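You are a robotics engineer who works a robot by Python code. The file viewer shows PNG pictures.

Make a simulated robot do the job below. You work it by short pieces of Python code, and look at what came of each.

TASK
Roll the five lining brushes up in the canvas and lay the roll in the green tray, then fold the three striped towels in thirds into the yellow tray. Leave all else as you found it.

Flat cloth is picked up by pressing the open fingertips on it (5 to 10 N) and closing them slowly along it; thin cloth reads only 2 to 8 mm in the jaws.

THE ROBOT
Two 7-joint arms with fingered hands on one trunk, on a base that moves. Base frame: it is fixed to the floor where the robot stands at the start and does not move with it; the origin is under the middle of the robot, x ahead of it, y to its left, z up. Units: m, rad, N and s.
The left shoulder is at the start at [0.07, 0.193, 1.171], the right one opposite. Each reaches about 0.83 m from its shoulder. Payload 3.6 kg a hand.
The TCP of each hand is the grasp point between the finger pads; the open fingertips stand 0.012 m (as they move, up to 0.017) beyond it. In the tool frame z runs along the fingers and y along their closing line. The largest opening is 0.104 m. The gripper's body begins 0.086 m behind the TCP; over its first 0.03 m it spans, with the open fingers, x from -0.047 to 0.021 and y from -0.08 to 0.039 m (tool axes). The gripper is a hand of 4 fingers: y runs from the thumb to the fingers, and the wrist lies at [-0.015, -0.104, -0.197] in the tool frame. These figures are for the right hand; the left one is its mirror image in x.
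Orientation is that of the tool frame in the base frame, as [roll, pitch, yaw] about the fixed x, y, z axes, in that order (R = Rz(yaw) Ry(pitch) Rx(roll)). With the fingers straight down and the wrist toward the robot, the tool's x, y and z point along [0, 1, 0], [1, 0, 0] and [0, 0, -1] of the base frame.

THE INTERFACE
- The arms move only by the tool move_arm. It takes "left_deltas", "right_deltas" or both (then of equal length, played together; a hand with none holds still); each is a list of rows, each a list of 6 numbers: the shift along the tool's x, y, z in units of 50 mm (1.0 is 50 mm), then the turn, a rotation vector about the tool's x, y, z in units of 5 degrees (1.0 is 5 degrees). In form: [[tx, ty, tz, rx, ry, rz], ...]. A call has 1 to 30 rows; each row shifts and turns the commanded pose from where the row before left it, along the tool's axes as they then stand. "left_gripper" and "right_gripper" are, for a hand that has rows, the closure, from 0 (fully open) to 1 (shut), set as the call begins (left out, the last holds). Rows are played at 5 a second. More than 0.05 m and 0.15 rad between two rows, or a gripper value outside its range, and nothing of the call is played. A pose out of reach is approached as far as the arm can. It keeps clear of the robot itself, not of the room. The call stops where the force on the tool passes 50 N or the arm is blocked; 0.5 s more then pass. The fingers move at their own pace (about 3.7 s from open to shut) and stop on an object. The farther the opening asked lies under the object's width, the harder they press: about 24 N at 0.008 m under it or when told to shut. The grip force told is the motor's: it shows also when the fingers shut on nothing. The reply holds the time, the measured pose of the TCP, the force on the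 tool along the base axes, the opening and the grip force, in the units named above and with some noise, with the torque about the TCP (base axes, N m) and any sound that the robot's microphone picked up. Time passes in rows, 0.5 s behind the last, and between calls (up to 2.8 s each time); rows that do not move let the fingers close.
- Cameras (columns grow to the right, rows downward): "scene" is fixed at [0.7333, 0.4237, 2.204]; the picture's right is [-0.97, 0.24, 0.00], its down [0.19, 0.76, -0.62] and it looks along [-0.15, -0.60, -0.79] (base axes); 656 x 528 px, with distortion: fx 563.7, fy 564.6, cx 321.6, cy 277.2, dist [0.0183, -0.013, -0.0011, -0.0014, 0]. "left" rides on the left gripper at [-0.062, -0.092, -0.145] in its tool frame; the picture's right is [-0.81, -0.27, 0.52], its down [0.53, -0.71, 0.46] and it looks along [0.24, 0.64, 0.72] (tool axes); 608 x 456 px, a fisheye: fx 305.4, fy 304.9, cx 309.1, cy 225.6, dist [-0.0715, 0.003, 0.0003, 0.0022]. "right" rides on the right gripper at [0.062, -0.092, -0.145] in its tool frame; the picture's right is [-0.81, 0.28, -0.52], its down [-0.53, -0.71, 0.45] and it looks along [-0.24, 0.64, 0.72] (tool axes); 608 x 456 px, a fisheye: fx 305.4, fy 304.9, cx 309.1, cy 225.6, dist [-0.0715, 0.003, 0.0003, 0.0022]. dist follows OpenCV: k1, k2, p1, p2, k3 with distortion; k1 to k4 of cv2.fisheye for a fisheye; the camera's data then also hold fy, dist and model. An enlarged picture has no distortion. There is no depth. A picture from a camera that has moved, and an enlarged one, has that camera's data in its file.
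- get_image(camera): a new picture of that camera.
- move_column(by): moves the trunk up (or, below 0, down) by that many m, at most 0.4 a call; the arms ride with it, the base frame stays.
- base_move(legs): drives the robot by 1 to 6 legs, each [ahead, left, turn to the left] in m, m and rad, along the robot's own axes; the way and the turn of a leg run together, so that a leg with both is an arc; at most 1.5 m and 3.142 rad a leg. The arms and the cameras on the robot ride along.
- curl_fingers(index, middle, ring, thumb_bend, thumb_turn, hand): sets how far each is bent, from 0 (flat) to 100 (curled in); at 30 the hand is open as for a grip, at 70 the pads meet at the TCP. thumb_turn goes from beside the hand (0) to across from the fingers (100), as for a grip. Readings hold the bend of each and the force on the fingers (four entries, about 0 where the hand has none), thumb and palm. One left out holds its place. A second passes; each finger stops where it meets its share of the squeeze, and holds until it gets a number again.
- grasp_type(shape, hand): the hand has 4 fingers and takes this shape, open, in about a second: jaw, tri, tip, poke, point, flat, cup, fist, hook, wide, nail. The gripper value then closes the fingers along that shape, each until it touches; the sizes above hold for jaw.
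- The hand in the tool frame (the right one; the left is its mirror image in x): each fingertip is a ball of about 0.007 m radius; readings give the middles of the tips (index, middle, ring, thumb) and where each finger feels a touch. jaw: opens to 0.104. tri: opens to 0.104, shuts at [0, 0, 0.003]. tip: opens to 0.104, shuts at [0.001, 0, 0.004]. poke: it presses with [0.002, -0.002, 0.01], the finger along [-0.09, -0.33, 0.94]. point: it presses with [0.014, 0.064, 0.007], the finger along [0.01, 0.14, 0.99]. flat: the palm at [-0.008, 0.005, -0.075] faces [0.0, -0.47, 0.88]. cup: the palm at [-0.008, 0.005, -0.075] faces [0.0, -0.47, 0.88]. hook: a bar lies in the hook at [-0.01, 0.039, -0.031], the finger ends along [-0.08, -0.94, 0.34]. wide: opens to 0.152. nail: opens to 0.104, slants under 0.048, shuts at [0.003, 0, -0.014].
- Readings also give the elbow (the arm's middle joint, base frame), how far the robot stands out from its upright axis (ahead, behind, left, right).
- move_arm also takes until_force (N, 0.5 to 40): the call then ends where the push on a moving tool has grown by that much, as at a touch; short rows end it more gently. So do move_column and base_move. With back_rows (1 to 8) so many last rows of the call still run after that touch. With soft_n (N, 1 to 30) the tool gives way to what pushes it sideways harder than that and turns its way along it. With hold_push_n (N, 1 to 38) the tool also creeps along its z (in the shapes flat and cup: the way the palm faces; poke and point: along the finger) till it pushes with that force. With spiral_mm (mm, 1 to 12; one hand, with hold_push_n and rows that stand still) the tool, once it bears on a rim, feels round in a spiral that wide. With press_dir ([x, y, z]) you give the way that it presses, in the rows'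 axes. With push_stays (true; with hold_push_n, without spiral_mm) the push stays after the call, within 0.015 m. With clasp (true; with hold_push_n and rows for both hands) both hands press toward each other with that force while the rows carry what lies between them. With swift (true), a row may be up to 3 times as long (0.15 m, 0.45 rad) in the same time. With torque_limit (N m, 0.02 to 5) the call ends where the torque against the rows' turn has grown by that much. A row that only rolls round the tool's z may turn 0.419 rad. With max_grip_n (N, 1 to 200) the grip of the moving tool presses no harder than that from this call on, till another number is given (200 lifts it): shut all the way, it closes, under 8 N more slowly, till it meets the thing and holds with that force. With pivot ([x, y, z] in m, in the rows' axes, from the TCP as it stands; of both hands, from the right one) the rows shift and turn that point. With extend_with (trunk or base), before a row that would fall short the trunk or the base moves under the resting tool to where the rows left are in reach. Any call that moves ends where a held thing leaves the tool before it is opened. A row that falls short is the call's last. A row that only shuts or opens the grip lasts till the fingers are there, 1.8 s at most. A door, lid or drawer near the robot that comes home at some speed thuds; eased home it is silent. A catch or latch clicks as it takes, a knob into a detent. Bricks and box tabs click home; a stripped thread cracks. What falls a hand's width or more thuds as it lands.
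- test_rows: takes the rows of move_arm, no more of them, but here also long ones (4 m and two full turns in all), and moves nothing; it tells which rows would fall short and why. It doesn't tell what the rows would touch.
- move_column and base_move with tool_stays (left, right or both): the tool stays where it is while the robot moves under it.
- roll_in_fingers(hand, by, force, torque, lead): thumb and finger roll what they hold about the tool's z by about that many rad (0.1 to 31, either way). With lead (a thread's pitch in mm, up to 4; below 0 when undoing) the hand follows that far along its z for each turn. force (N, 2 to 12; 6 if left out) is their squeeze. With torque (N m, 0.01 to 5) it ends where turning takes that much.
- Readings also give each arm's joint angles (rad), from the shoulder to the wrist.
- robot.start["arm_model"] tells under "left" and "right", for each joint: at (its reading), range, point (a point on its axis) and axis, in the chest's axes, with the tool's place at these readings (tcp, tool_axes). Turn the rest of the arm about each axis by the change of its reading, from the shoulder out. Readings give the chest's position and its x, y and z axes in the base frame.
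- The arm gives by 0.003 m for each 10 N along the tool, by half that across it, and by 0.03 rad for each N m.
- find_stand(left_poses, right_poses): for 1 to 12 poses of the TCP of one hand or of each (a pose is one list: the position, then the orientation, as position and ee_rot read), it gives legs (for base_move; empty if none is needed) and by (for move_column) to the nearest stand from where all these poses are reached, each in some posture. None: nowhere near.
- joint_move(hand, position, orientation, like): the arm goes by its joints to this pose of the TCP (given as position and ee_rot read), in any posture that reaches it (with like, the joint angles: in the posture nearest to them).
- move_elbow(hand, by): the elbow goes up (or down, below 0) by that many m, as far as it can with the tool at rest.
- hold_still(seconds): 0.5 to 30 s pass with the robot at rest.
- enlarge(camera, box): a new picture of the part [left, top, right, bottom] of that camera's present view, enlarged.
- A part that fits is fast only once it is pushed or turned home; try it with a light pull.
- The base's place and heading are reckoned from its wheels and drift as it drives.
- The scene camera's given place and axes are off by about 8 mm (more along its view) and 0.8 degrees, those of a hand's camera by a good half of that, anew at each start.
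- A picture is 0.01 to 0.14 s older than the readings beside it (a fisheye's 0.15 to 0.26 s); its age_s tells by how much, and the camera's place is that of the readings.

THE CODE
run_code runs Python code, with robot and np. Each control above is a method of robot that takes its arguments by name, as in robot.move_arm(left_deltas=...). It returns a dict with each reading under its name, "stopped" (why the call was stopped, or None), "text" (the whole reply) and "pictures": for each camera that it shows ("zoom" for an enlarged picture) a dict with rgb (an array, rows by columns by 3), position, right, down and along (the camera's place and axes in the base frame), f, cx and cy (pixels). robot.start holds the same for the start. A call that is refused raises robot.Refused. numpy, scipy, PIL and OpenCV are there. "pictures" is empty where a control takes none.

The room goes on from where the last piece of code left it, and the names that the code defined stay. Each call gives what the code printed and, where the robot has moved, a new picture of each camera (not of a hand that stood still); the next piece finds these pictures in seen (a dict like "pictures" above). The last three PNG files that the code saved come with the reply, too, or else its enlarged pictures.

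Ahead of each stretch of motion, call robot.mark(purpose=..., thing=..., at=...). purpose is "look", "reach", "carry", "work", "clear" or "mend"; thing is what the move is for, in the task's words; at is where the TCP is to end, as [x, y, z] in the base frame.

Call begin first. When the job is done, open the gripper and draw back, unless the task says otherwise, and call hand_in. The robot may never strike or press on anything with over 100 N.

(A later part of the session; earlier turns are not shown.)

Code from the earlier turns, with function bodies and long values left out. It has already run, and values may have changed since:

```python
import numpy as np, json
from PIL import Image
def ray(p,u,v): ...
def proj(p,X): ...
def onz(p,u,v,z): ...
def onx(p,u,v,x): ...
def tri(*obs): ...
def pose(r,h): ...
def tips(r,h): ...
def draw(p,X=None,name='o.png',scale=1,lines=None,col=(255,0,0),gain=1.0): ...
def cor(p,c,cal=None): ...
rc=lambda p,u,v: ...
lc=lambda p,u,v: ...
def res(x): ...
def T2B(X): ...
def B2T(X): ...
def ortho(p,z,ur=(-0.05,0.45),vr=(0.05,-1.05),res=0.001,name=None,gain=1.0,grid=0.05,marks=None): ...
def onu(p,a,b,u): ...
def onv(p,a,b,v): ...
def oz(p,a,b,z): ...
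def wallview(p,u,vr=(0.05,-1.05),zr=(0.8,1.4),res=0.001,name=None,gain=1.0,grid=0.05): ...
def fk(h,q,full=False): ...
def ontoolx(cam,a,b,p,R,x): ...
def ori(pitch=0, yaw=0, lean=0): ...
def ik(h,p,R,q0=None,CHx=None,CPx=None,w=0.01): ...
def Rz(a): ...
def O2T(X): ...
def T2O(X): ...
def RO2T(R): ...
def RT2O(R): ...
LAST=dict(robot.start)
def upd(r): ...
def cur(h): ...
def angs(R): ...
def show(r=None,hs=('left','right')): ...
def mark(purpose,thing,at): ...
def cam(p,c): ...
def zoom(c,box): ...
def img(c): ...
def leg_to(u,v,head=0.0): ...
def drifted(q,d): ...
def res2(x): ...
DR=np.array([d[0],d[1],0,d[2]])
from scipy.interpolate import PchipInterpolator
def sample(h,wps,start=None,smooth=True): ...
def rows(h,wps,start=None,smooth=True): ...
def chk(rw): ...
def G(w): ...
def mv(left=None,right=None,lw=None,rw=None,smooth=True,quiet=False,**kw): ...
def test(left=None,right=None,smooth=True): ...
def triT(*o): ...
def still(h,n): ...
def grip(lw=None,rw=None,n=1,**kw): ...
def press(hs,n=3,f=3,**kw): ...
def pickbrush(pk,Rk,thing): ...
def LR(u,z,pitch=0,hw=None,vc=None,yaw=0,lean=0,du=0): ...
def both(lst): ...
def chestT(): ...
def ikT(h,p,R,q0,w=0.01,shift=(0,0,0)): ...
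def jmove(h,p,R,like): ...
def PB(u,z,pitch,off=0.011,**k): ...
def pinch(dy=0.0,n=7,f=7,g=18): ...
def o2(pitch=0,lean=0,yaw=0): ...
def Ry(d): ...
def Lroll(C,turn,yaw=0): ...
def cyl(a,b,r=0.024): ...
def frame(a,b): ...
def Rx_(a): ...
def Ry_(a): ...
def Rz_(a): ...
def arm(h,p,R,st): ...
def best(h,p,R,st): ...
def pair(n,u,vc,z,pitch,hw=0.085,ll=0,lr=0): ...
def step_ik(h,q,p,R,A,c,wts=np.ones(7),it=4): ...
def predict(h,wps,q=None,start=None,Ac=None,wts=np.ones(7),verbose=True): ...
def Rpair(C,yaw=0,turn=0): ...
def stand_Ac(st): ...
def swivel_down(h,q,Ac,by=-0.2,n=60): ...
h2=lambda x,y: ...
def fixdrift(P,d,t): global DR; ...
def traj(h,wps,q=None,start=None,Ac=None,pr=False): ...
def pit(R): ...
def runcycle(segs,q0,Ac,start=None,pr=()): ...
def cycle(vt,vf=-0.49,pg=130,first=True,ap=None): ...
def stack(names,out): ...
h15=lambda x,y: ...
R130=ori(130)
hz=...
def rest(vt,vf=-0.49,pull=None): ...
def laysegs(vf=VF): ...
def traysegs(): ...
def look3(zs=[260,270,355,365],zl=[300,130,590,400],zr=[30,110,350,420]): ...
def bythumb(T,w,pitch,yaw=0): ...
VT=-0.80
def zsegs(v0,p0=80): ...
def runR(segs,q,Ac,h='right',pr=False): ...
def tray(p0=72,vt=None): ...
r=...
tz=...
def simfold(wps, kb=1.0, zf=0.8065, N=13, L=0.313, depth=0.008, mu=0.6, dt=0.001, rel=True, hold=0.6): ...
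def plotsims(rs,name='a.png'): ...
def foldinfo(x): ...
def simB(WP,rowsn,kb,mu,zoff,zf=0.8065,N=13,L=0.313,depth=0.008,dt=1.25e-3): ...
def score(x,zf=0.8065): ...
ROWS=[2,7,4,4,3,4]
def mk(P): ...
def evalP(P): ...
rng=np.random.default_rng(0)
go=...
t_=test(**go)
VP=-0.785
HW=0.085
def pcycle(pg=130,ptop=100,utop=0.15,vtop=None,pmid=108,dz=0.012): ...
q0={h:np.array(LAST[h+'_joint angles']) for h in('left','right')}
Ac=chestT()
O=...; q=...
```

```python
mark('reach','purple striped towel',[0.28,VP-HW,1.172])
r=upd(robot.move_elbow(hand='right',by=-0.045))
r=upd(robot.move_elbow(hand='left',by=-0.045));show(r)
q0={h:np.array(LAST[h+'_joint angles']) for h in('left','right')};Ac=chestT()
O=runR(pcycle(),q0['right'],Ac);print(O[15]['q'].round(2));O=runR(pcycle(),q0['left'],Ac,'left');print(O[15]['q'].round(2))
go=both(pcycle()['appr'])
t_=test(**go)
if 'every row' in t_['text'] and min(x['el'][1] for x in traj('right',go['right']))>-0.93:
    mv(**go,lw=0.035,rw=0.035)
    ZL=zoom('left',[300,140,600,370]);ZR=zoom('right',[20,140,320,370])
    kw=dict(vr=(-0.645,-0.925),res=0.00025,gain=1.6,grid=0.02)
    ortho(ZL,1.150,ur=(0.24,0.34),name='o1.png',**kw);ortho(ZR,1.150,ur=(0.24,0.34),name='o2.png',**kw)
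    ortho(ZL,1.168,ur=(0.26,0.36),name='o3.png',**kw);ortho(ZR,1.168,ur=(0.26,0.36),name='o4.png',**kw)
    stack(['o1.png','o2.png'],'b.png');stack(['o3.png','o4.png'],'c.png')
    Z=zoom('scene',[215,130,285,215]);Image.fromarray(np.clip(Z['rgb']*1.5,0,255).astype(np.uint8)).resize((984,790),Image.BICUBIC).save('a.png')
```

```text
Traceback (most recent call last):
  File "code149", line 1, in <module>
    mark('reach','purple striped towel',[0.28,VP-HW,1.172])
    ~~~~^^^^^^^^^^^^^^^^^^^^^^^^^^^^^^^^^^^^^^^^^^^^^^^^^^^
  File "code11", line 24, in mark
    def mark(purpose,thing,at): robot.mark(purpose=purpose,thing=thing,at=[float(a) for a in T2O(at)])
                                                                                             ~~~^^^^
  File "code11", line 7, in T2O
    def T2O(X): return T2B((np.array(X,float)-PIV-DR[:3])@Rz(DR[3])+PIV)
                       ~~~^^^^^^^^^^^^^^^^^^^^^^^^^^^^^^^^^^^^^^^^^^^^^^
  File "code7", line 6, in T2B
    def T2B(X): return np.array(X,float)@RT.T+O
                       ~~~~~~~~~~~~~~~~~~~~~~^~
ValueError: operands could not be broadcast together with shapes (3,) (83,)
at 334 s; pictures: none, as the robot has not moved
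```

```python
O=np.array([0.5627,0.027,0.0]);print(cur('left')[0],cur('right')[0])
assert np.abs(cur('left')[0]-[0.2351,-0.7075,0.9197]).max()<3e-4
mark('reach','purple striped towel',[0.28,VP-HW,1.172])
r=upd(robot.move_elbow(hand='right',by=-0.045))
r=upd(robot.move_elbow(hand='left',by=-0.045));show(r)
q0={h:np.array(LAST[h+'_joint angles']) for h in('left','right')};Ac=chestT()
oo=runR(pcycle(),q0['right'],Ac);print(oo[15]['q'].round(2));oo=runR(pcycle(),q0['left'],Ac,'left');print(oo[15]['q'].round(2))
go=both(pcycle()['appr'])
t_=test(**go)
if 'every row' in t_['text'] and min(x['el'][1] for x in traj('right',go['right']))>-0.93:
    mv(**go,lw=0.035,rw=0.035)
    ZL=zoom('left',[300,140,600,370]);ZR=zoom('right',[20,140,320,370])
    kw=dict(vr=(-0.645,-0.925),res=0.00025,gain=1.6,grid=0.02)
    ortho(ZL,1.150,ur=(0.24,0.34),name='o1.png',**kw);ortho(ZR,1.150,ur=(0.24,0.34),name='o2.png',**kw)
    ortho(ZL,1.168,ur=(0.26,0.36),name='o3.png',**kw);ortho(ZR,1.168,ur=(0.26,0.36),name='o4.png',**kw)
    stack(['o1.png','o2.png'],'b.png');stack(['o3.png','o4.png'],'c.png')
    Z=zoom('scene',[215,130,285,215]);Image.fromarray(np.clip(Z['rgb']*1.5,0,255).astype(np.uint8)).resize((984,790),Image.BICUBIC).save('a.png')
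```

```text
[ 0.2351 -0.7075  0.9197] [ 0.2351 -0.8812  0.9203]
t 335.8 stopped None
  left [ 0.2358 -0.708   0.9195] pitch/yaw/lean [23.8  0.1 -0.3] w 0.0356 gf 0.1 F [ 0.1 -1.2 -0.3] ff [0.0, 0.0, 0.0, 0.0, 0.0, 0.0]
     q [1.391, -0.026, -1.173, 1.541, -0.195, -1.618, 1.25] elbow [ 0.01 -0.42  0.99]
  right [ 0.2351 -0.8814  0.9201] pitch/yaw/lean [23.9  0.1 -0.3] w 0.0376 gf 0.1 F [-0.6 -0.3  0.3] ff [0.1, 0.0, 0.0, 0.1, 0.1, 0.0]
     q [0.824, 0.571, -0.084, 1.861, 0.545, -1.042, 0.117] elbow [-0.2  -0.91  0.93]
[ 0.8   0.46 -0.03  1.89  0.48 -1.08  0.06] el [-0.2  -0.88  0.92] elv -0.907 elz 0.89 e 0.000 m 0.36 dq 0.25 min|q6| 0.02
[ 1.02  0.32 -0.17  1.19  0.33  1.22  0.11]
[ 1.36  0.01 -1.16  1.6  -0.23 -1.62  1.23] el [ 0.   -0.41  0.98] elv -0.499 elz 0.97 e 0.000 m 0.11 dq 0.30 min|q6| 1.28
[ 1.66 -0.11 -1.77  0.86 -1.57 -1.84  2.02]
L (16, 0.0185, 0.119)
R (16, 0.0184, 0.119)
every row is in reach
left fingertips at the last pose, as now bent (base frame): [[0.629, -0.694, 1.167], [0.631, -0.678, 1.168], [0.632, -0.66, 1.165], [0.663, -0.695, 1.126]]
right fingertips at the last pose, as now bent (base frame): [[0.599, -0.849, 1.167], [0.596, -0.866, 1.167], [0.589, -0.882, 1.165], [0.631, -0.862, 1.126]]
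t 339.6 stopped None
  left [ 0.2388 -0.7001  1.1448] pitch/yaw/lean [130.3   0.1   0.2] w 0.0332 gf 0.0 F [ 5.2 -4.8 -1.8] ff [0.0, 0.1, 0.0, 0.0, 0.0, 0.0]
     q [1.574, -0.103, -1.597, 0.853, -1.754, -1.761, 2.03] elbow [ 0.02 -0.45  1.03]
  right [ 0.2396 -0.8702  1.1449] pitch/yaw/lean [130.    0.1   0.1] w 0.036 gf 0.1 F [-0.6  0.6  0. ] ff [0.0, 0.0, 0.0, 0.0, 0.1, 0.1]
     q [1.016, 0.311, -0.159, 1.19, 0.325, 1.223, 0.12] elbow [-0.13 -0.84  0.93]
at 340 s; pictures: scene, right, left, b.png, c.png, a.png
```

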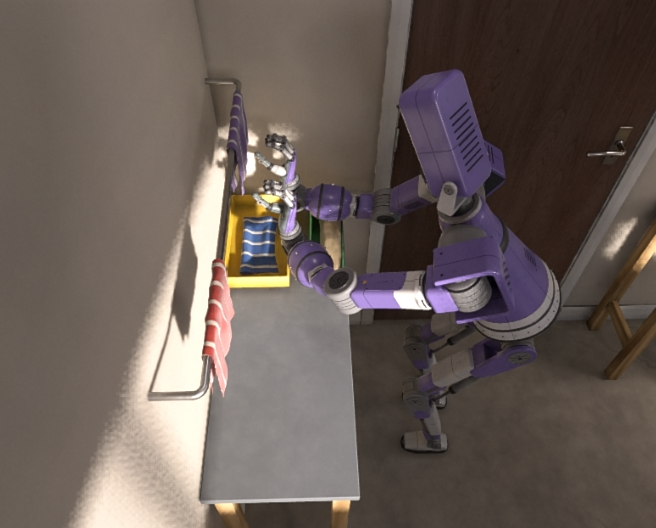

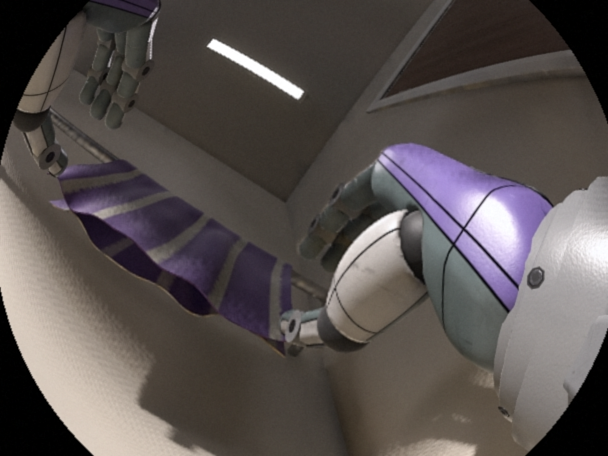

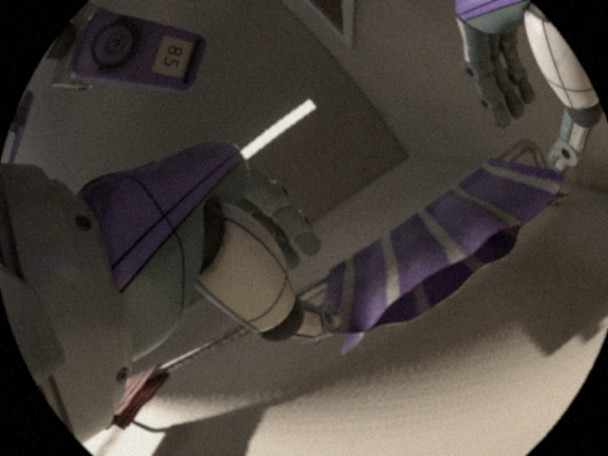

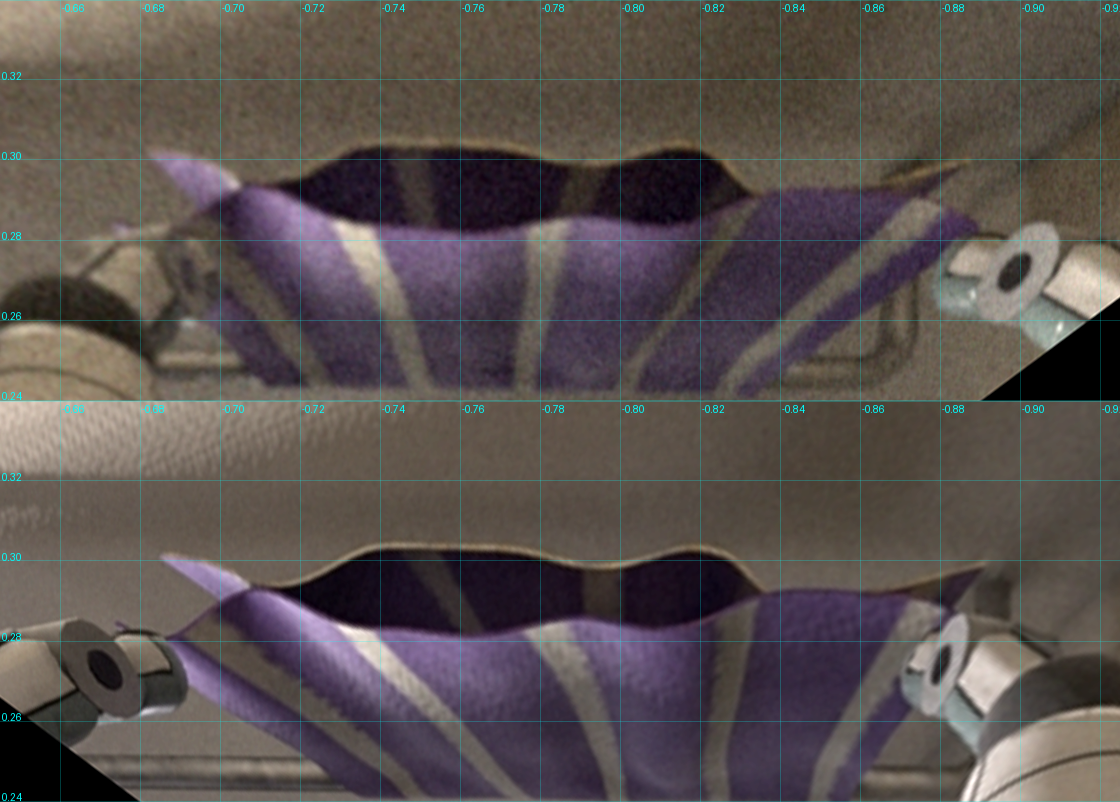

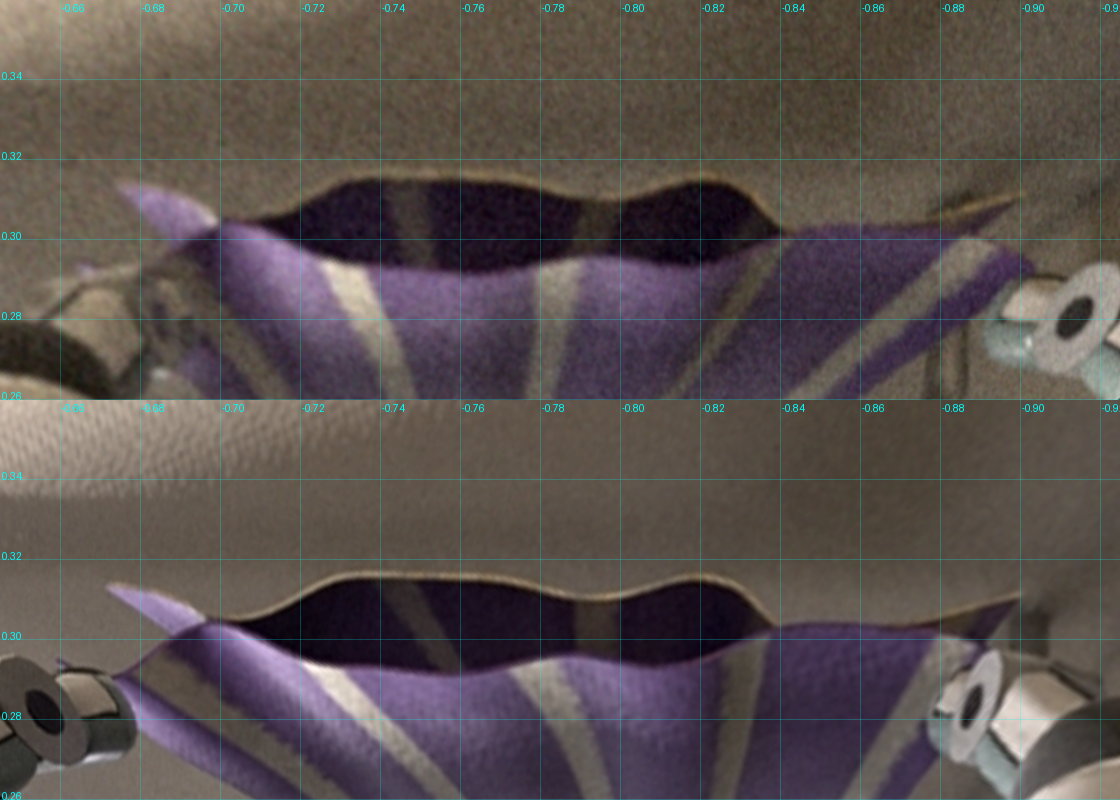

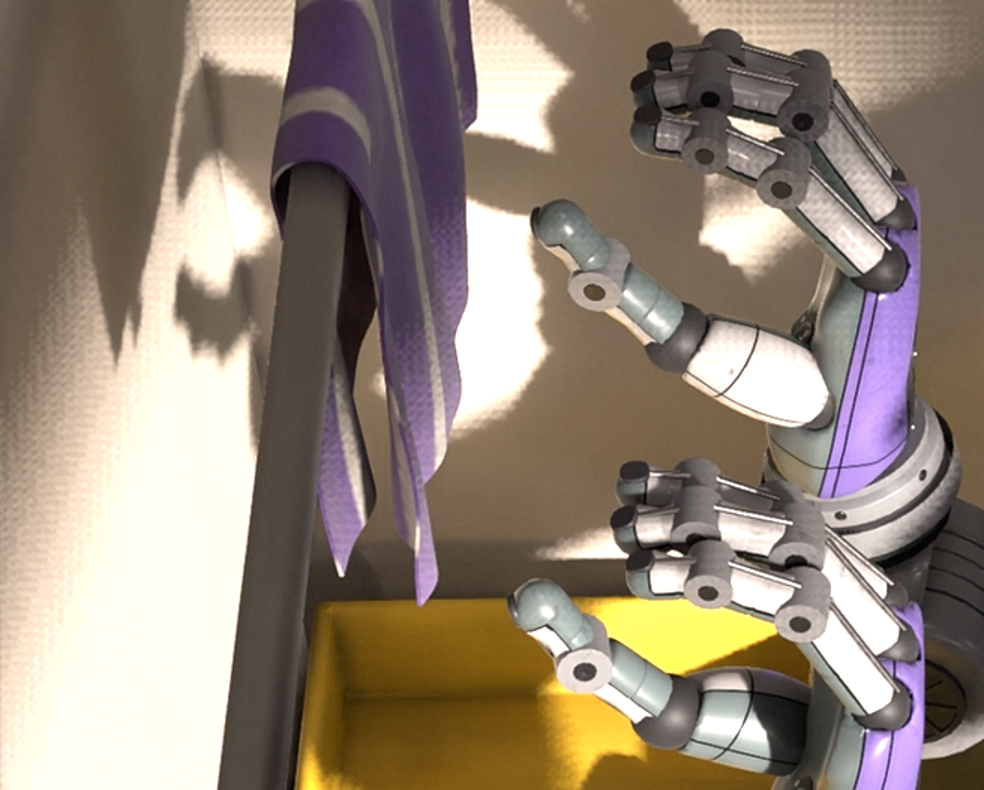

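```python
VP=-0.782
def hook(vc,uL,uR,z0=1.150):
    f=lambda u,v:[([u,v,z0+0.002],R130,4),([u,v,z0+0.020],R130,2),([u-0.008,v,z0+0.025],R130,2)]
    return dict(left=f(uL,vc+HW),right=f(uR,vc-HW))
go=hook(VP,0.284,0.287)
t_=test(**go)
def hookviews():
    A1=zoom('left',[505,105,595,195]);A2=zoom('right',[235,255,335,355]);A3=zoom('right',[20,105,110,195]);A4=zoom('left',[280,255,380,355])
    Image.fromarray(np.clip(np.hstack([A4['rgb']*2.2,A3['rgb']*2.0]),0,255).astype(np.uint8)).save('a.png')
    Image.fromarray(np.clip(np.hstack([A1['rgb']*2.2,A2['rgb']*2.0]),0,255).astype(np.uint8)).save('b.png')
if 'every row' in t_['text']:
    mv(**go)
    for h in('left','right'): print(h,O2T(tips(LAST,h)).round(3)[3])
    hookviews()
```

```text
L (8, 0.0177, 0.002)
R (8, 0.0186, 0.001)
every row is in reach
left fingertips at the last pose, as now bent (base frame): [[0.667, -0.698, 1.197], [0.671, -0.682, 1.196], [0.67, -0.665, 1.194], [0.698, -0.699, 1.158]]
right fingertips at the last pose, as now bent (base frame): [[0.639, -0.854, 1.197], [0.636, -0.871, 1.197], [0.629, -0.886, 1.195], [0.669, -0.866, 1.157]]
t 341.5 stopped None
  left [ 0.2757 -0.6961  1.1753] pitch/yaw/lean [129.7   0.1  -0.3] w 0.0332 gf 0.1 F [ 5.4 -4.4 -1.8] ff [0.0, 0.0, 0.0, 0.0, 0.0, 0.0]
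     q [1.637, -0.143, -1.545, 0.719, -1.71, -1.703, 2.142] elbow [ 0.03 -0.46  1.05]
  right [ 0.2799 -0.8665  1.1748] pitch/yaw/lean [130.   -0.4   0.1] w 0.036 gf 0.1 F [-0.6  0.5 -0.3] ff [0.1, 0.0, 0.0, 0.0, 0.1, 0.0]
     q [1.178, 0.269, -0.183, 1.031, 0.3, 1.218, 0.124] elbow [-0.09 -0.84  0.96]
left [ 0.294 -0.697  1.158]
right [ 0.298 -0.866  1.158]
at 342 s; pictures: scene, right, left, a.png, b.png
```

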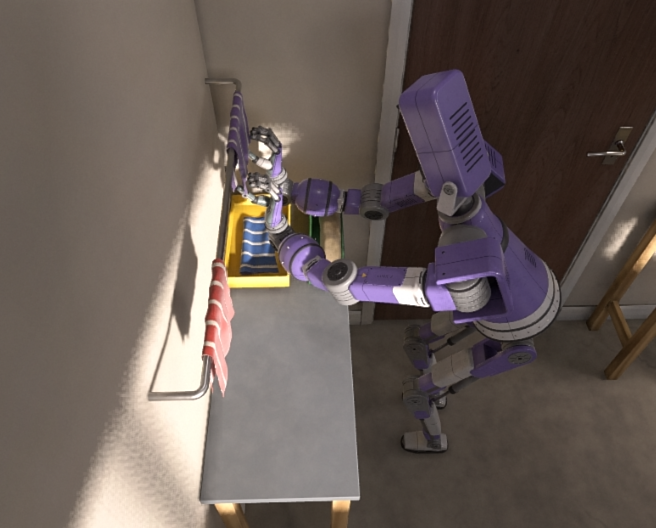

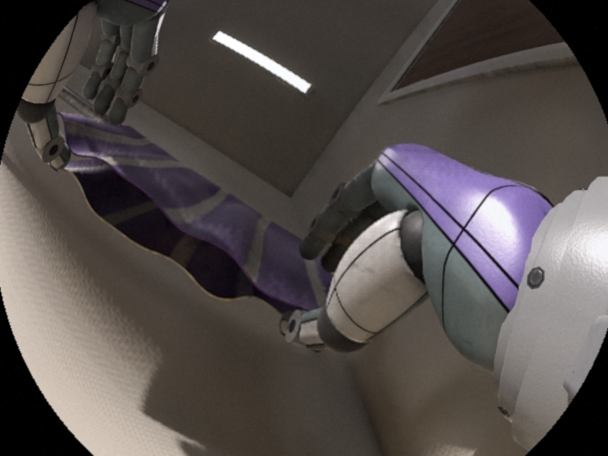

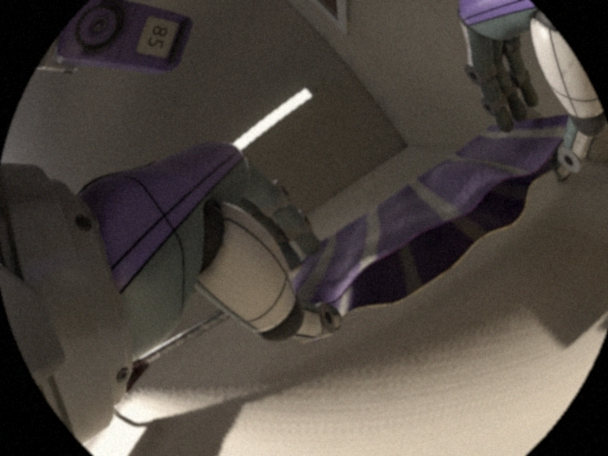

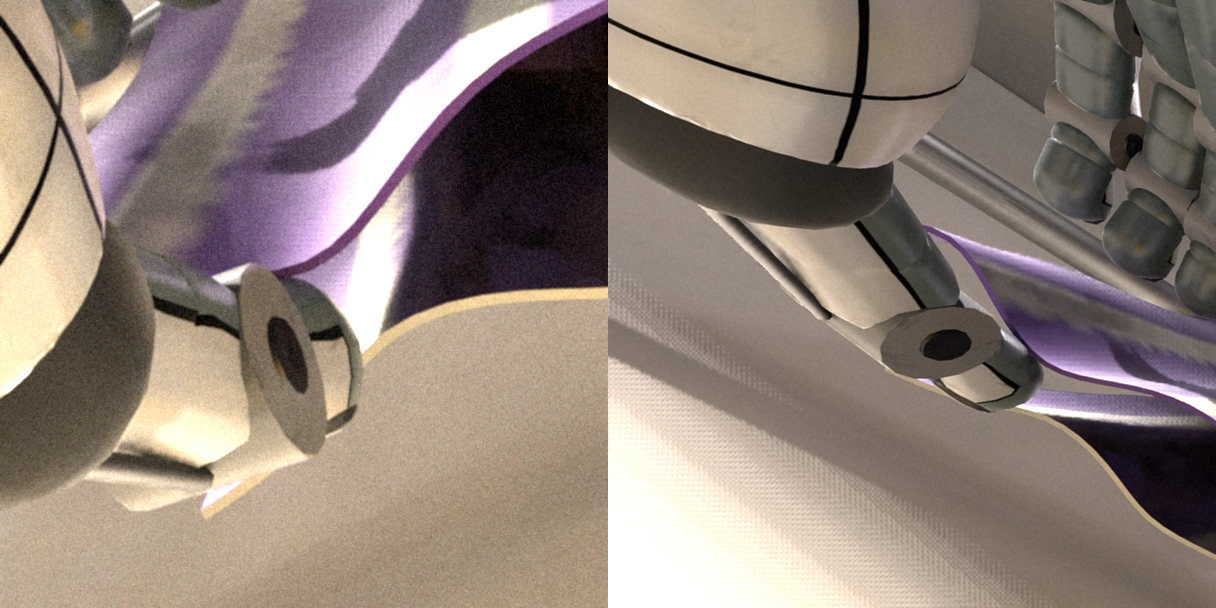

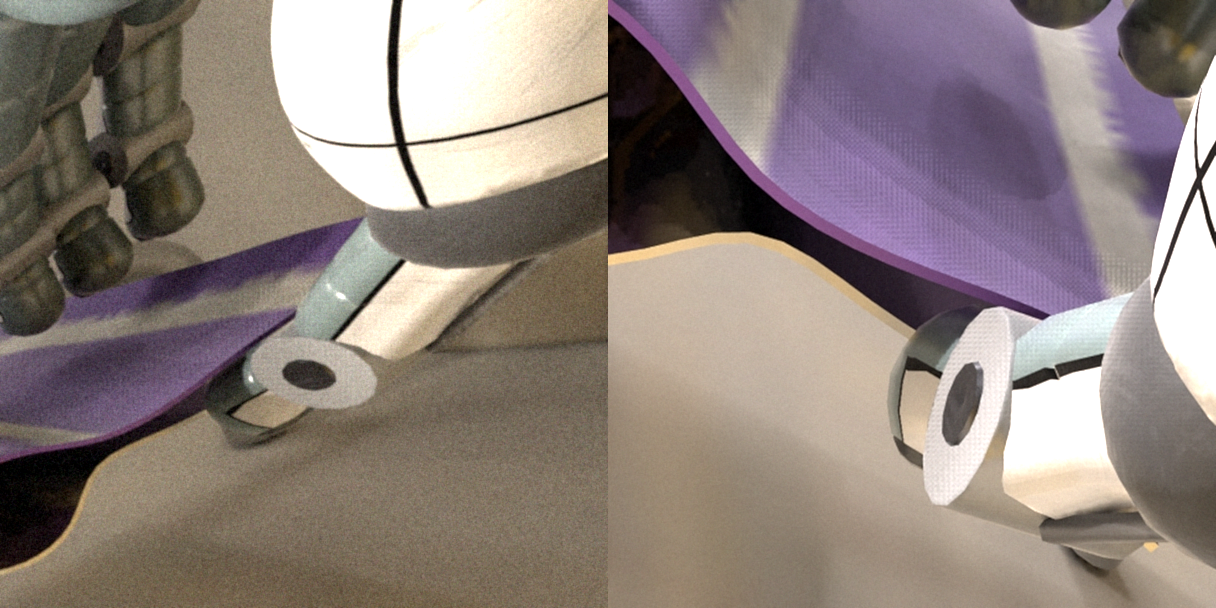

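```python
L=[([0.268,VP+HW,1.175],R130,2),([0.268,VP+HW,1.175],R130,6)]
R_=[([0.270,VP-HW,1.175],R130,2),([0.270,VP-HW,1.175],R130,6)]
mv(left=L,right=R_,lw=0,rw=0,max_grip_n=18)
ZL,ZR=hz(g=2.0)
q0={h:np.array(LAST[h+'_joint angles']) for h in('left','right')};Ac=chestT()
s=pcycle();s.pop('appr');s.pop('grip')
for h in('left','right'):
    oo=runR(s,q0[h],Ac,h);print(oo[14]['q'].round(2),oo[14]['el'].round(2))
```

```text
t 344.1 stopped None
  left [ 0.2685 -0.6976  1.1742] pitch/yaw/lean [129.8   0.1   0.2] w 0.0 gf 18.0 F [ 4.7 -4.7 -1.6] ff [0.1, 0.0, 0.0, 0.0, 0.0, 0.1]
     q [1.632, -0.119, -1.552, 0.782, -1.719, -1.7, 2.1] elbow [ 0.03 -0.45  1.05]
  right [ 0.2699 -0.867   1.175 ] pitch/yaw/lean [130.    0.1  -0.4] w 0.0 gf 18.7 F [-0.6  0.5  0.2] ff [0.1, 0.0, 0.1, 0.0, 0.1, 0.0]
     q [1.141, 0.288, -0.178, 1.094, 0.304, 1.197, 0.129] elbow [-0.1  -0.84  0.95]
[ 1.21 -0.07 -0.98  1.6  -0.4  -1.56  1.05] el [-0.03 -0.42  0.95] elv -0.469 elz 0.95 e 0.000 m 0.22 dq 0.28 min|q6| 1.22
[ 2.1  -0.18 -0.9   1.66 -0.78 -1.36  0.81] [ 0.05 -0.47  1.2 ]
[ 0.8   0.47 -0.04  1.89  0.48 -1.07  0.07] el [-0.2  -0.88  0.92] elv -0.905 elz 0.90 e 0.000 m 0.35 dq 0.24 min|q6| 0.02
[ 1.67  0.41  0.1   2.01  0.47 -0.8   0.12] [-0.04 -0.89  1.09]
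at 344 s; pictures: scene, right, left, b.png
```

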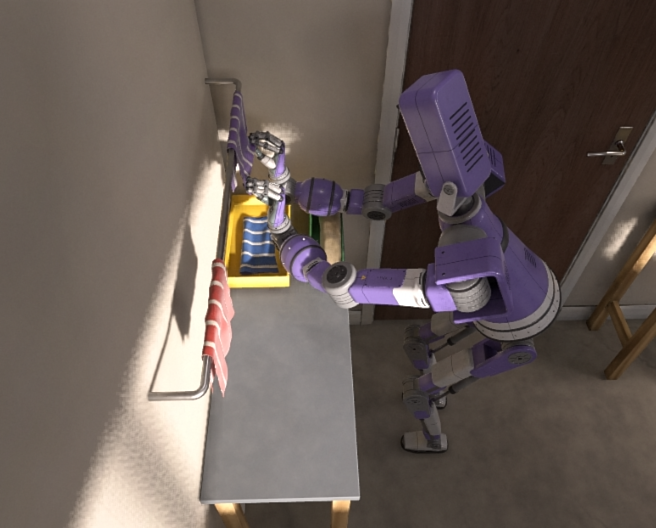

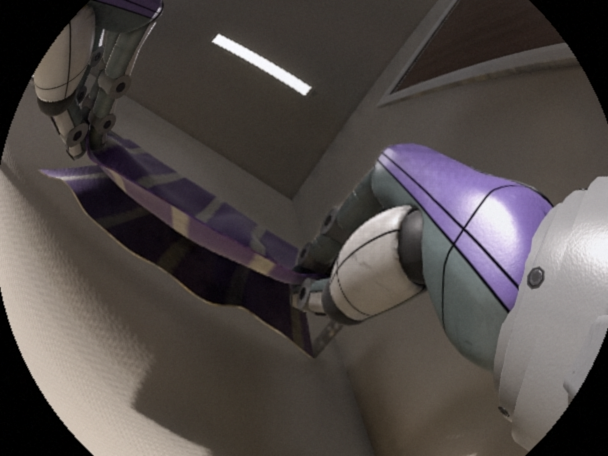

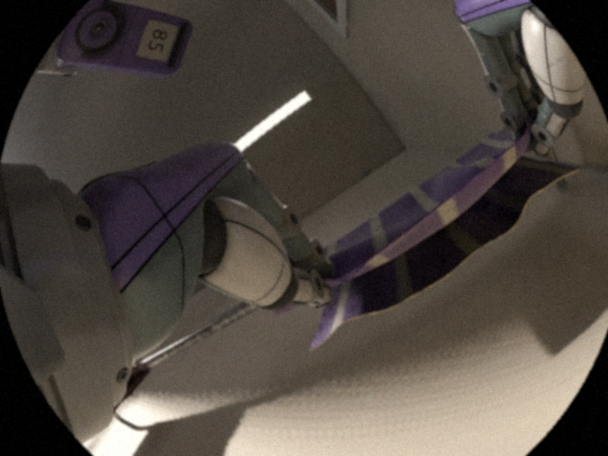

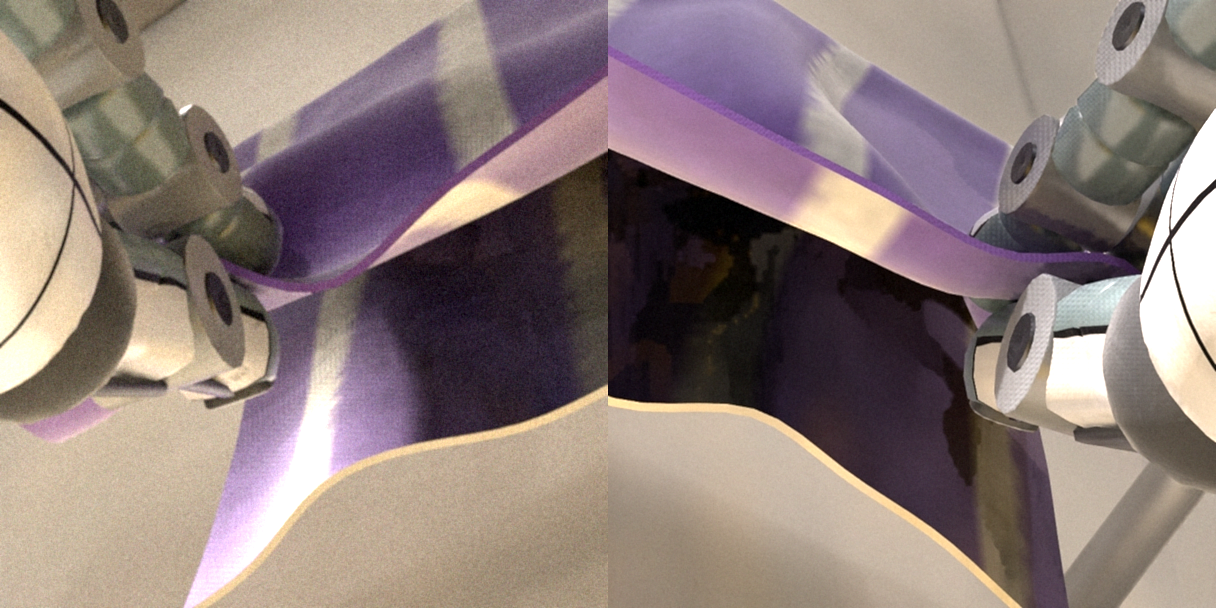

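```python
go=both(s['pull'])
t_=test(**go)
if 'every row' in t_['text']:
    mark('carry','purple striped towel',LR(0.322,1.135,66,vc=VT)[1][0])
    mv(**go)
    Z=zoom('scene',[200,40,340,290]);Image.fromarray(np.clip(Z['rgb']*1.4,0,255).astype(np.uint8)).resize((984,790),Image.BICUBIC).save('a.png')
    ZL,ZR=hz(g=2.2)
```

```text
L (15, 0.0313, 0.076)
R (15, 0.0314, 0.077)
every row is in reach
left fingertips at the last pose, as now bent (base frame): [[0.557, -0.679, 1.523], [0.56, -0.661, 1.523], [0.561, -0.643, 1.519], [0.56, -0.672, 1.513]]
right fingertips at the last pose, as now bent (base frame): [[0.527, -0.836, 1.524], [0.524, -0.85, 1.522], [0.517, -0.866, 1.52], [0.526, -0.842, 1.513]]
t 348.6 stopped None
  left [ 0.1487 -0.697   1.52  ] pitch/yaw/lean [100.2  -0.   -0.1] w 0.0 gf 18.2 F [ 3.1 -4.7 -1.7] ff [0.1, 0.1, 0.0, 0.1, 0.0, 0.0]
     q [2.36, -0.026, -1.171, 1.66, -0.529, -1.56, 1.068] elbow [ 0.05 -0.42  1.28]
  right [ 0.1487 -0.8683  1.5201] pitch/yaw/lean [100.    0.    0.3] w 0.0 gf 17.9 F [-0.5  0.8  0.1] ff [0.0, 0.0, 0.0, 0.0, 0.1, 0.0]
     q [1.679, 0.405, 0.11, 2.009, 0.464, -0.81, 0.124] elbow [-0.04 -0.89  1.09]
at 349 s; pictures: scene, right, left, a.png, b.png
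```

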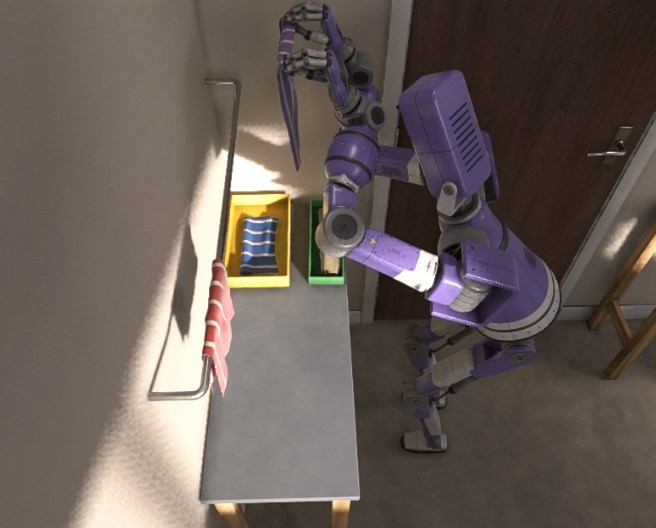

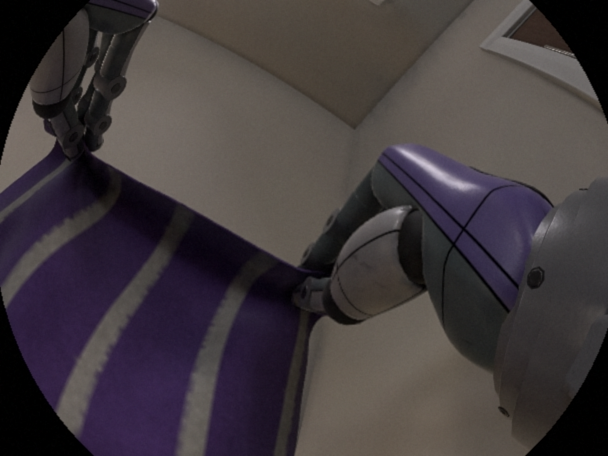

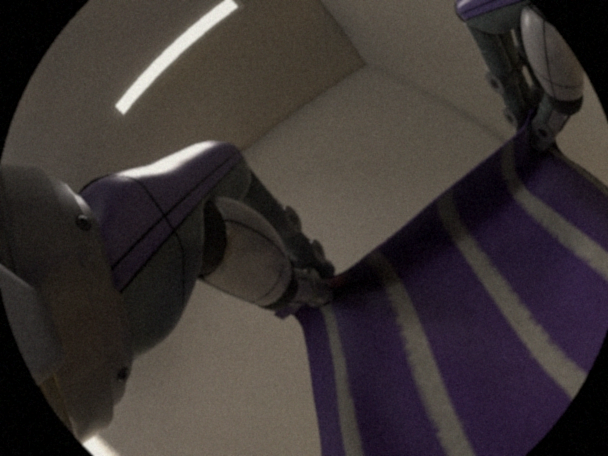

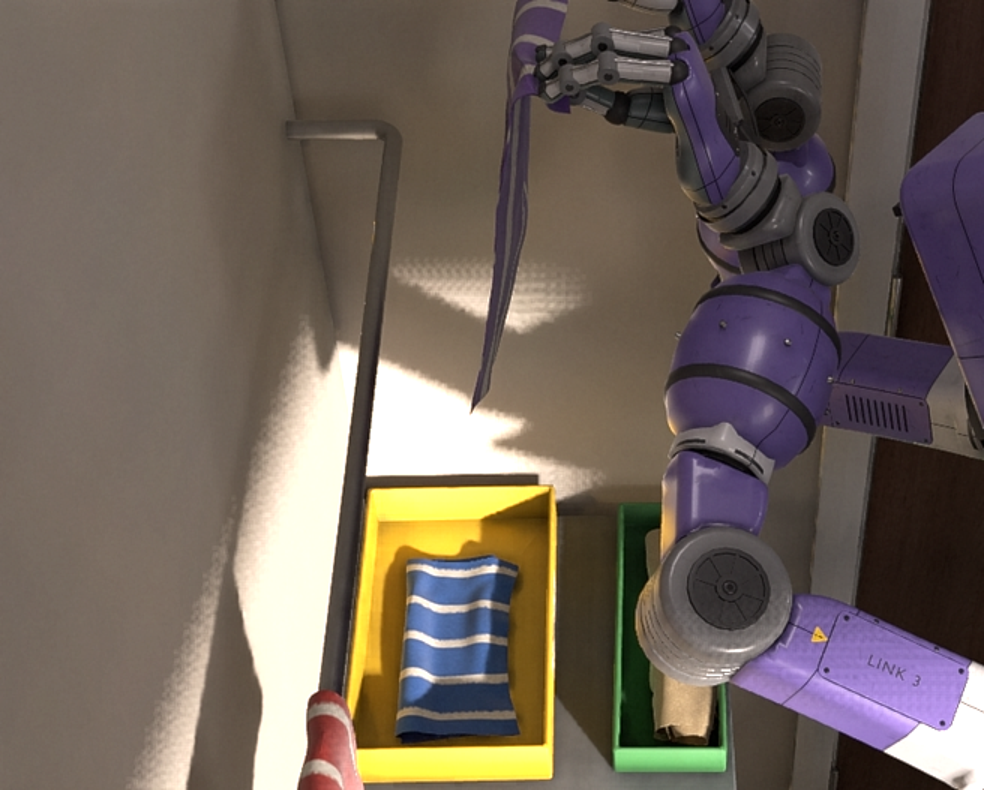

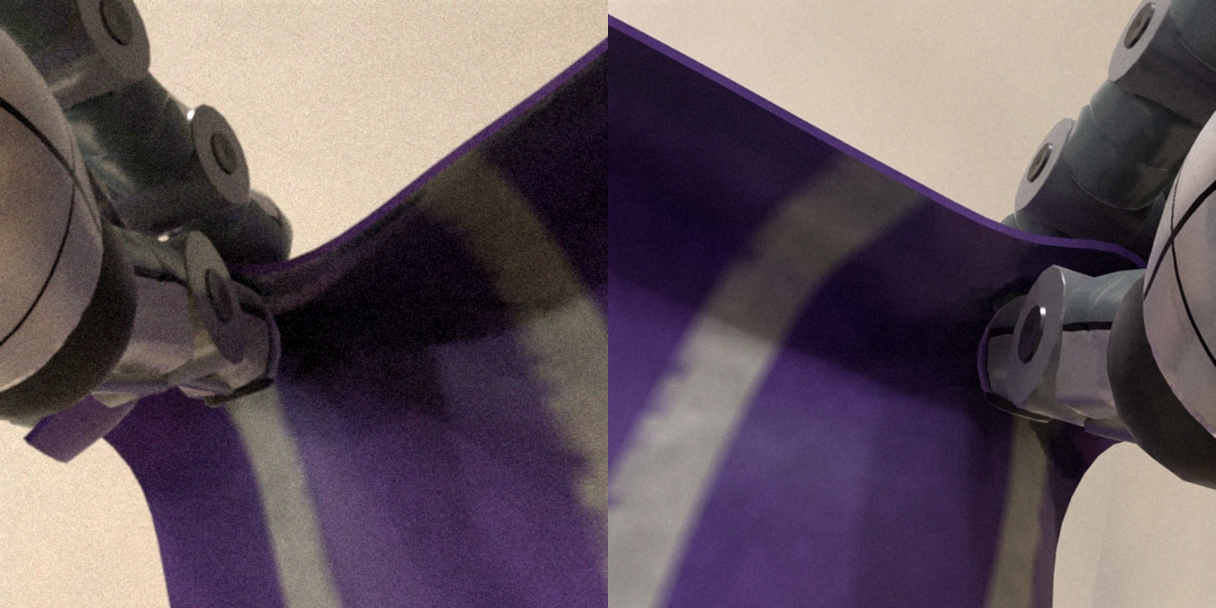

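```python
def simB2(WP,rowsn,kb,mu,zoff,floor,N=13,L=0.313,depth=0.008,dt=1.25e-3):
    B=len(WP);l=L/N;ts=np.r_[0,np.cumsum(rowsn)]*0.2;T=ts[-1]+0.9;n=int(T/dt)
    Gp=PchipInterpolator(ts,WP,axis=1)(np.minimum(np.arange(n)*dt,ts[-1]))
    a=np.radians(np.minimum(Gp[...,2],50));d=np.stack([np.sin(a),-np.cos(a)],-1);c=Gp[...,:2]+0.004*d;c[...,1]+=zoff[:,None]
    G0,G1=c-depth*d,c+(l-depth)*d
    x=np.concatenate([G0[:,:1],G1[:,:1]+np.arange(N)[None,:,None]*np.array([0,-l])],1);v=np.zeros_like(x)
    m=np.ones(N+1);m[[0,-1]]=0.5;k=(kb*9.81*l)[:,None];th=0.003;mu=mu[:,None]
    I,J=np.meshgrid(np.arange(N+1),np.arange(N),indexing='ij');ok=(I<J-1)|(I>J+2);snaps=[];nxt=1;cand=None
    for s in range(n):
        t=s*dt;held=t<ts[-1]+0.2
        e=np.diff(x,axis=1);tn=e/np.linalg.norm(e,axis=2)[...,None];nn=np.stack([-tn[...,1],tn[...,0]],-1)
        tq=(k*np.arctan2(tn[:,:-1,0]*tn[:,1:,1]-tn[:,:-1,1]*tn[:,1:,0],(tn[:,:-1]*tn[:,1:]).sum(2))/l)[...,None];F=np.zeros_like(x)
        F[:,2:]-=tq*nn[:,1:];F[:,1:-1]+=tq*(nn[:,1:]+nn[:,:-1]);F[:,:-2]-=tq*nn[:,:-1]
        v+=dt*(F/m[:,None]+[0,-9.81]-3*v);p=x+dt*v;w=1/m
        if held: p[:,0],p[:,1]=G0[:,s],G1[:,s];w=w.copy();w[:2]=0
        for it in range(6):
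            for par in(0,1):
                A_=p[:,par:N:2];B_=p[:,par+1::2];wa=w[par:N:2];wb=w[par+1::2];dd=B_-A_;q=np.sqrt((dd*dd).sum(2));cc=((q-l)/q/(wa+wb+1e-9))[...,None]*dd
                A_+=wa[:,None]*cc;B_-=wb[:,None]*cc
        if t>0.8:
            if s%12==0 or cand is None:
                mid=(p[:,1:]+p[:,:-1])/2;cand=np.where(ok&(((p[:,:,None]-mid[:,None])**2).sum(3)<0.021**2))
            b,i,j=cand;e=p[b,j+1]-p[b,j];a_=np.clip(((p[b,i]-p[b,j])*e).sum(1)/l**2,0,1);dv=p[b,i]-p[b,j]-a_[:,None]*e;dd=np.linalg.norm(dv,axis=1);h=dd<th
            b,i,j,a_,dv,dd=b[h],i[h],j[h],a_[h,None],dv[h],dd[h,None]
            n_=dv/(dd+1e-9);ww=w[i,None]+w[j,None]*(1-a_)**2+w[j+1,None]*a_**2+1e-9;pen=np.minimum(th-dd,3e-4)*0.4;D=p-x
            r_=D[b,i]-(1-a_)*D[b,j]-a_*D[b,j+1];r_-=(r_*n_).sum(1,keepdims=True)*n_;cc=(pen*n_-r_*np.minimum(0.5,mu[b]*pen/(np.linalg.norm(r_,axis=1,keepdims=True)+1e-12)))/ww
            np.add.at(p,(b,i),w[i,None]*cc);np.add.at(p,(b,j),-w[j,None]*(1-a_)*cc);np.add.at(p,(b,j+1),-w[j+1,None]*a_*cc)
        zf=np.interp(p[...,0],*floor);sl=(np.interp(p[...,0]+5e-4,*floor)-np.interp(p[...,0]-5e-4,*floor))/1e-3;cs=1/np.sqrt(1+sl*sl)
        nrm=np.stack([-sl*cs,cs],-1);tg=np.stack([cs,sl*cs],-1);pen=np.maximum(zf-p[...,1],0)*cs*(w>0);p+=pen[...,None]*nrm
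        dx=((p-x)*tg).sum(2);p-=np.clip(dx,-mu*pen,mu*pen)[...,None]*tg
        v=np.clip((p-x)/dt,-0.6,0.6);x=p
        if nxt<len(ts) and t>=ts[nxt]: snaps.append(x.copy());nxt+=1
    return x,np.array(snaps)
FL1=([0.20,0.225,0.245,0.27,0.295,0.325,0.338,0.345],[0.8065,0.815,0.823,0.819,0.818,0.831,0.828,0.8065])
def optfold(floor,depth,mean,z0,zend,iters=4):
    conds=[(0.4,0.6,0.0),(0.6,0.9,0.004),(0.6,0.6,-0.004),(0.9,0.8,0.0)]
    def ev(P):
        P=np.atleast_2d(P);W_=np.zeros((len(P),7,3));W_[:,:,2]=[66,65,52,45,35,28,22];W_[:,0,:2]=[0.328,z0];W_[:,1:6,:2]=P[:,:10].reshape(-1,5,2);W_[:,6,0]=P[:,10];W_[:,6,1]=zend
        W_=np.repeat(W_,4,0);C=np.tile(conds,(len(P),1));x,sn=simB2(W_,ROWS,C[:,0],C[:,1],C[:,2],floor,depth=depth)
        s_=np.linspace(0,3,14);tr=np.abs((s_+1)%2-1)*0.313/3;rr=x[...,0]-tr-0.233;hh=x[...,1]-np.interp(np.clip(x[...,0],0.245,0.335),*floor)
        sc=(np.sqrt((rr**2).mean(1))+0.4*np.abs(hh).mean(1)+0.1*hh.max(1)).reshape(len(P),-1)
        return sc.mean(1)+0.5*sc.max(1)+np.maximum(P[:,6]-0.345,0)*0.5,x,sn
    sig=np.array([0.004,0.003]+[0.006]*9);mean=np.array(mean)
    for it in range(iters):
        P=mean+sig*rng.standard_normal((40,11));P[0]=mean;sc,x,sn=ev(P);o=np.argsort(sc)[:10];print(it,sc[0].round(4),sc[o[0]].round(4),np.median(sc).round(4));mean=P[o].mean(0);sig=0.6*sig+0.4*P[o].std(0)
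    sc,x,sn=ev(mean);print(mean.round(3),sc);plotsims([(str(c),(x[i],sn[:,i])) for i,c in enumerate(conds)])
    for i in range(4): print(foldinfo(x[i]))
    return mean
M2=optfold(FL1,0.014,[0.31,1.122,0.206,1.019,0.291,0.991,0.34,0.935,0.30,0.903,0.254],1.138,0.85)
```

```text
0 0.0268 0.0212 0.0277
1 0.0293 0.0211 0.0253
2 0.0304 0.021 0.0265
3 0.0269 0.0209 0.0248
[0.314 1.126 0.208 1.017 0.294 0.987 0.338 0.939 0.296 0.907 0.253] [0.0217]
('turns [5, 9]  u 0.238..0.334 ends 0.238 0.334  top 0.853', array([0.333, 0.239]))
('turns [4, 9]  u 0.234..0.329 ends 0.243 0.329  top 0.844', array([0.329, 0.234]))
('turns [4, 8]  u 0.236..0.353 ends 0.237 0.353  top 0.833', array([0.331, 0.236]))
('turns [5, 9]  u 0.226..0.332 ends 0.226 0.332  top 0.851', array([0.326, 0.237]))
at 349 s; pictures: a.png
```

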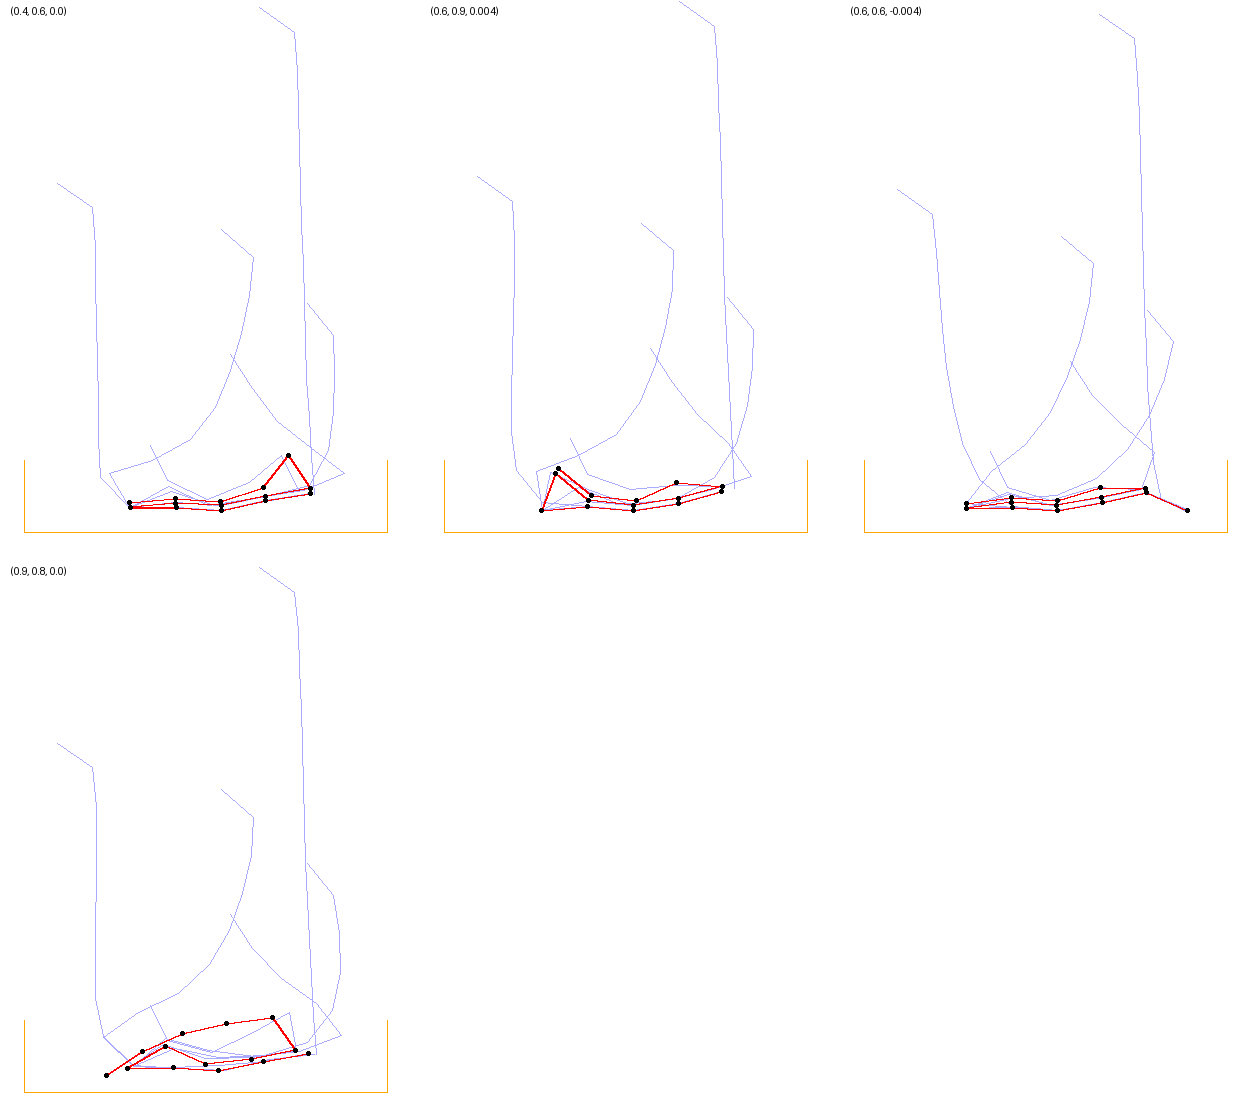

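```python
import inspect
print(HW,VT,VP,DR)
print(cur('left'),cur('right'))
```

```text
0.085 -0.8 -0.782 [ 0.0113 -0.0144  0.     -0.0211]
(array([ 0.1487, -0.697 ,  1.52  ]), array([[ 0.0005, -0.1769,  0.9842],
       [ 1.    ,  0.0011, -0.0003],
       [-0.001 ,  0.9842,  0.1769]])) (array([ 0.1487, -0.8683,  1.5201]), array([[-0.0005, -0.1739,  0.9848],
       [ 1.    , -0.006 , -0.0005],
       [ 0.006 ,  0.9847,  0.1739]]))
at 349 s; pictures: none, as the robot has not moved
```

```python
S=img('scene');Image.fromarray(S['rgb']).resize((1312,1056),Image.BICUBIC).save('a.png')
L_=img('left');R_=img('right');Image.fromarray(np.hstack([L_['rgb'],R_['rgb']])).save('b.png')
tz('c.png',box=[200,130,330,290])
```

```text
at 353 s; pictures: a.png, b.png, c.png
```

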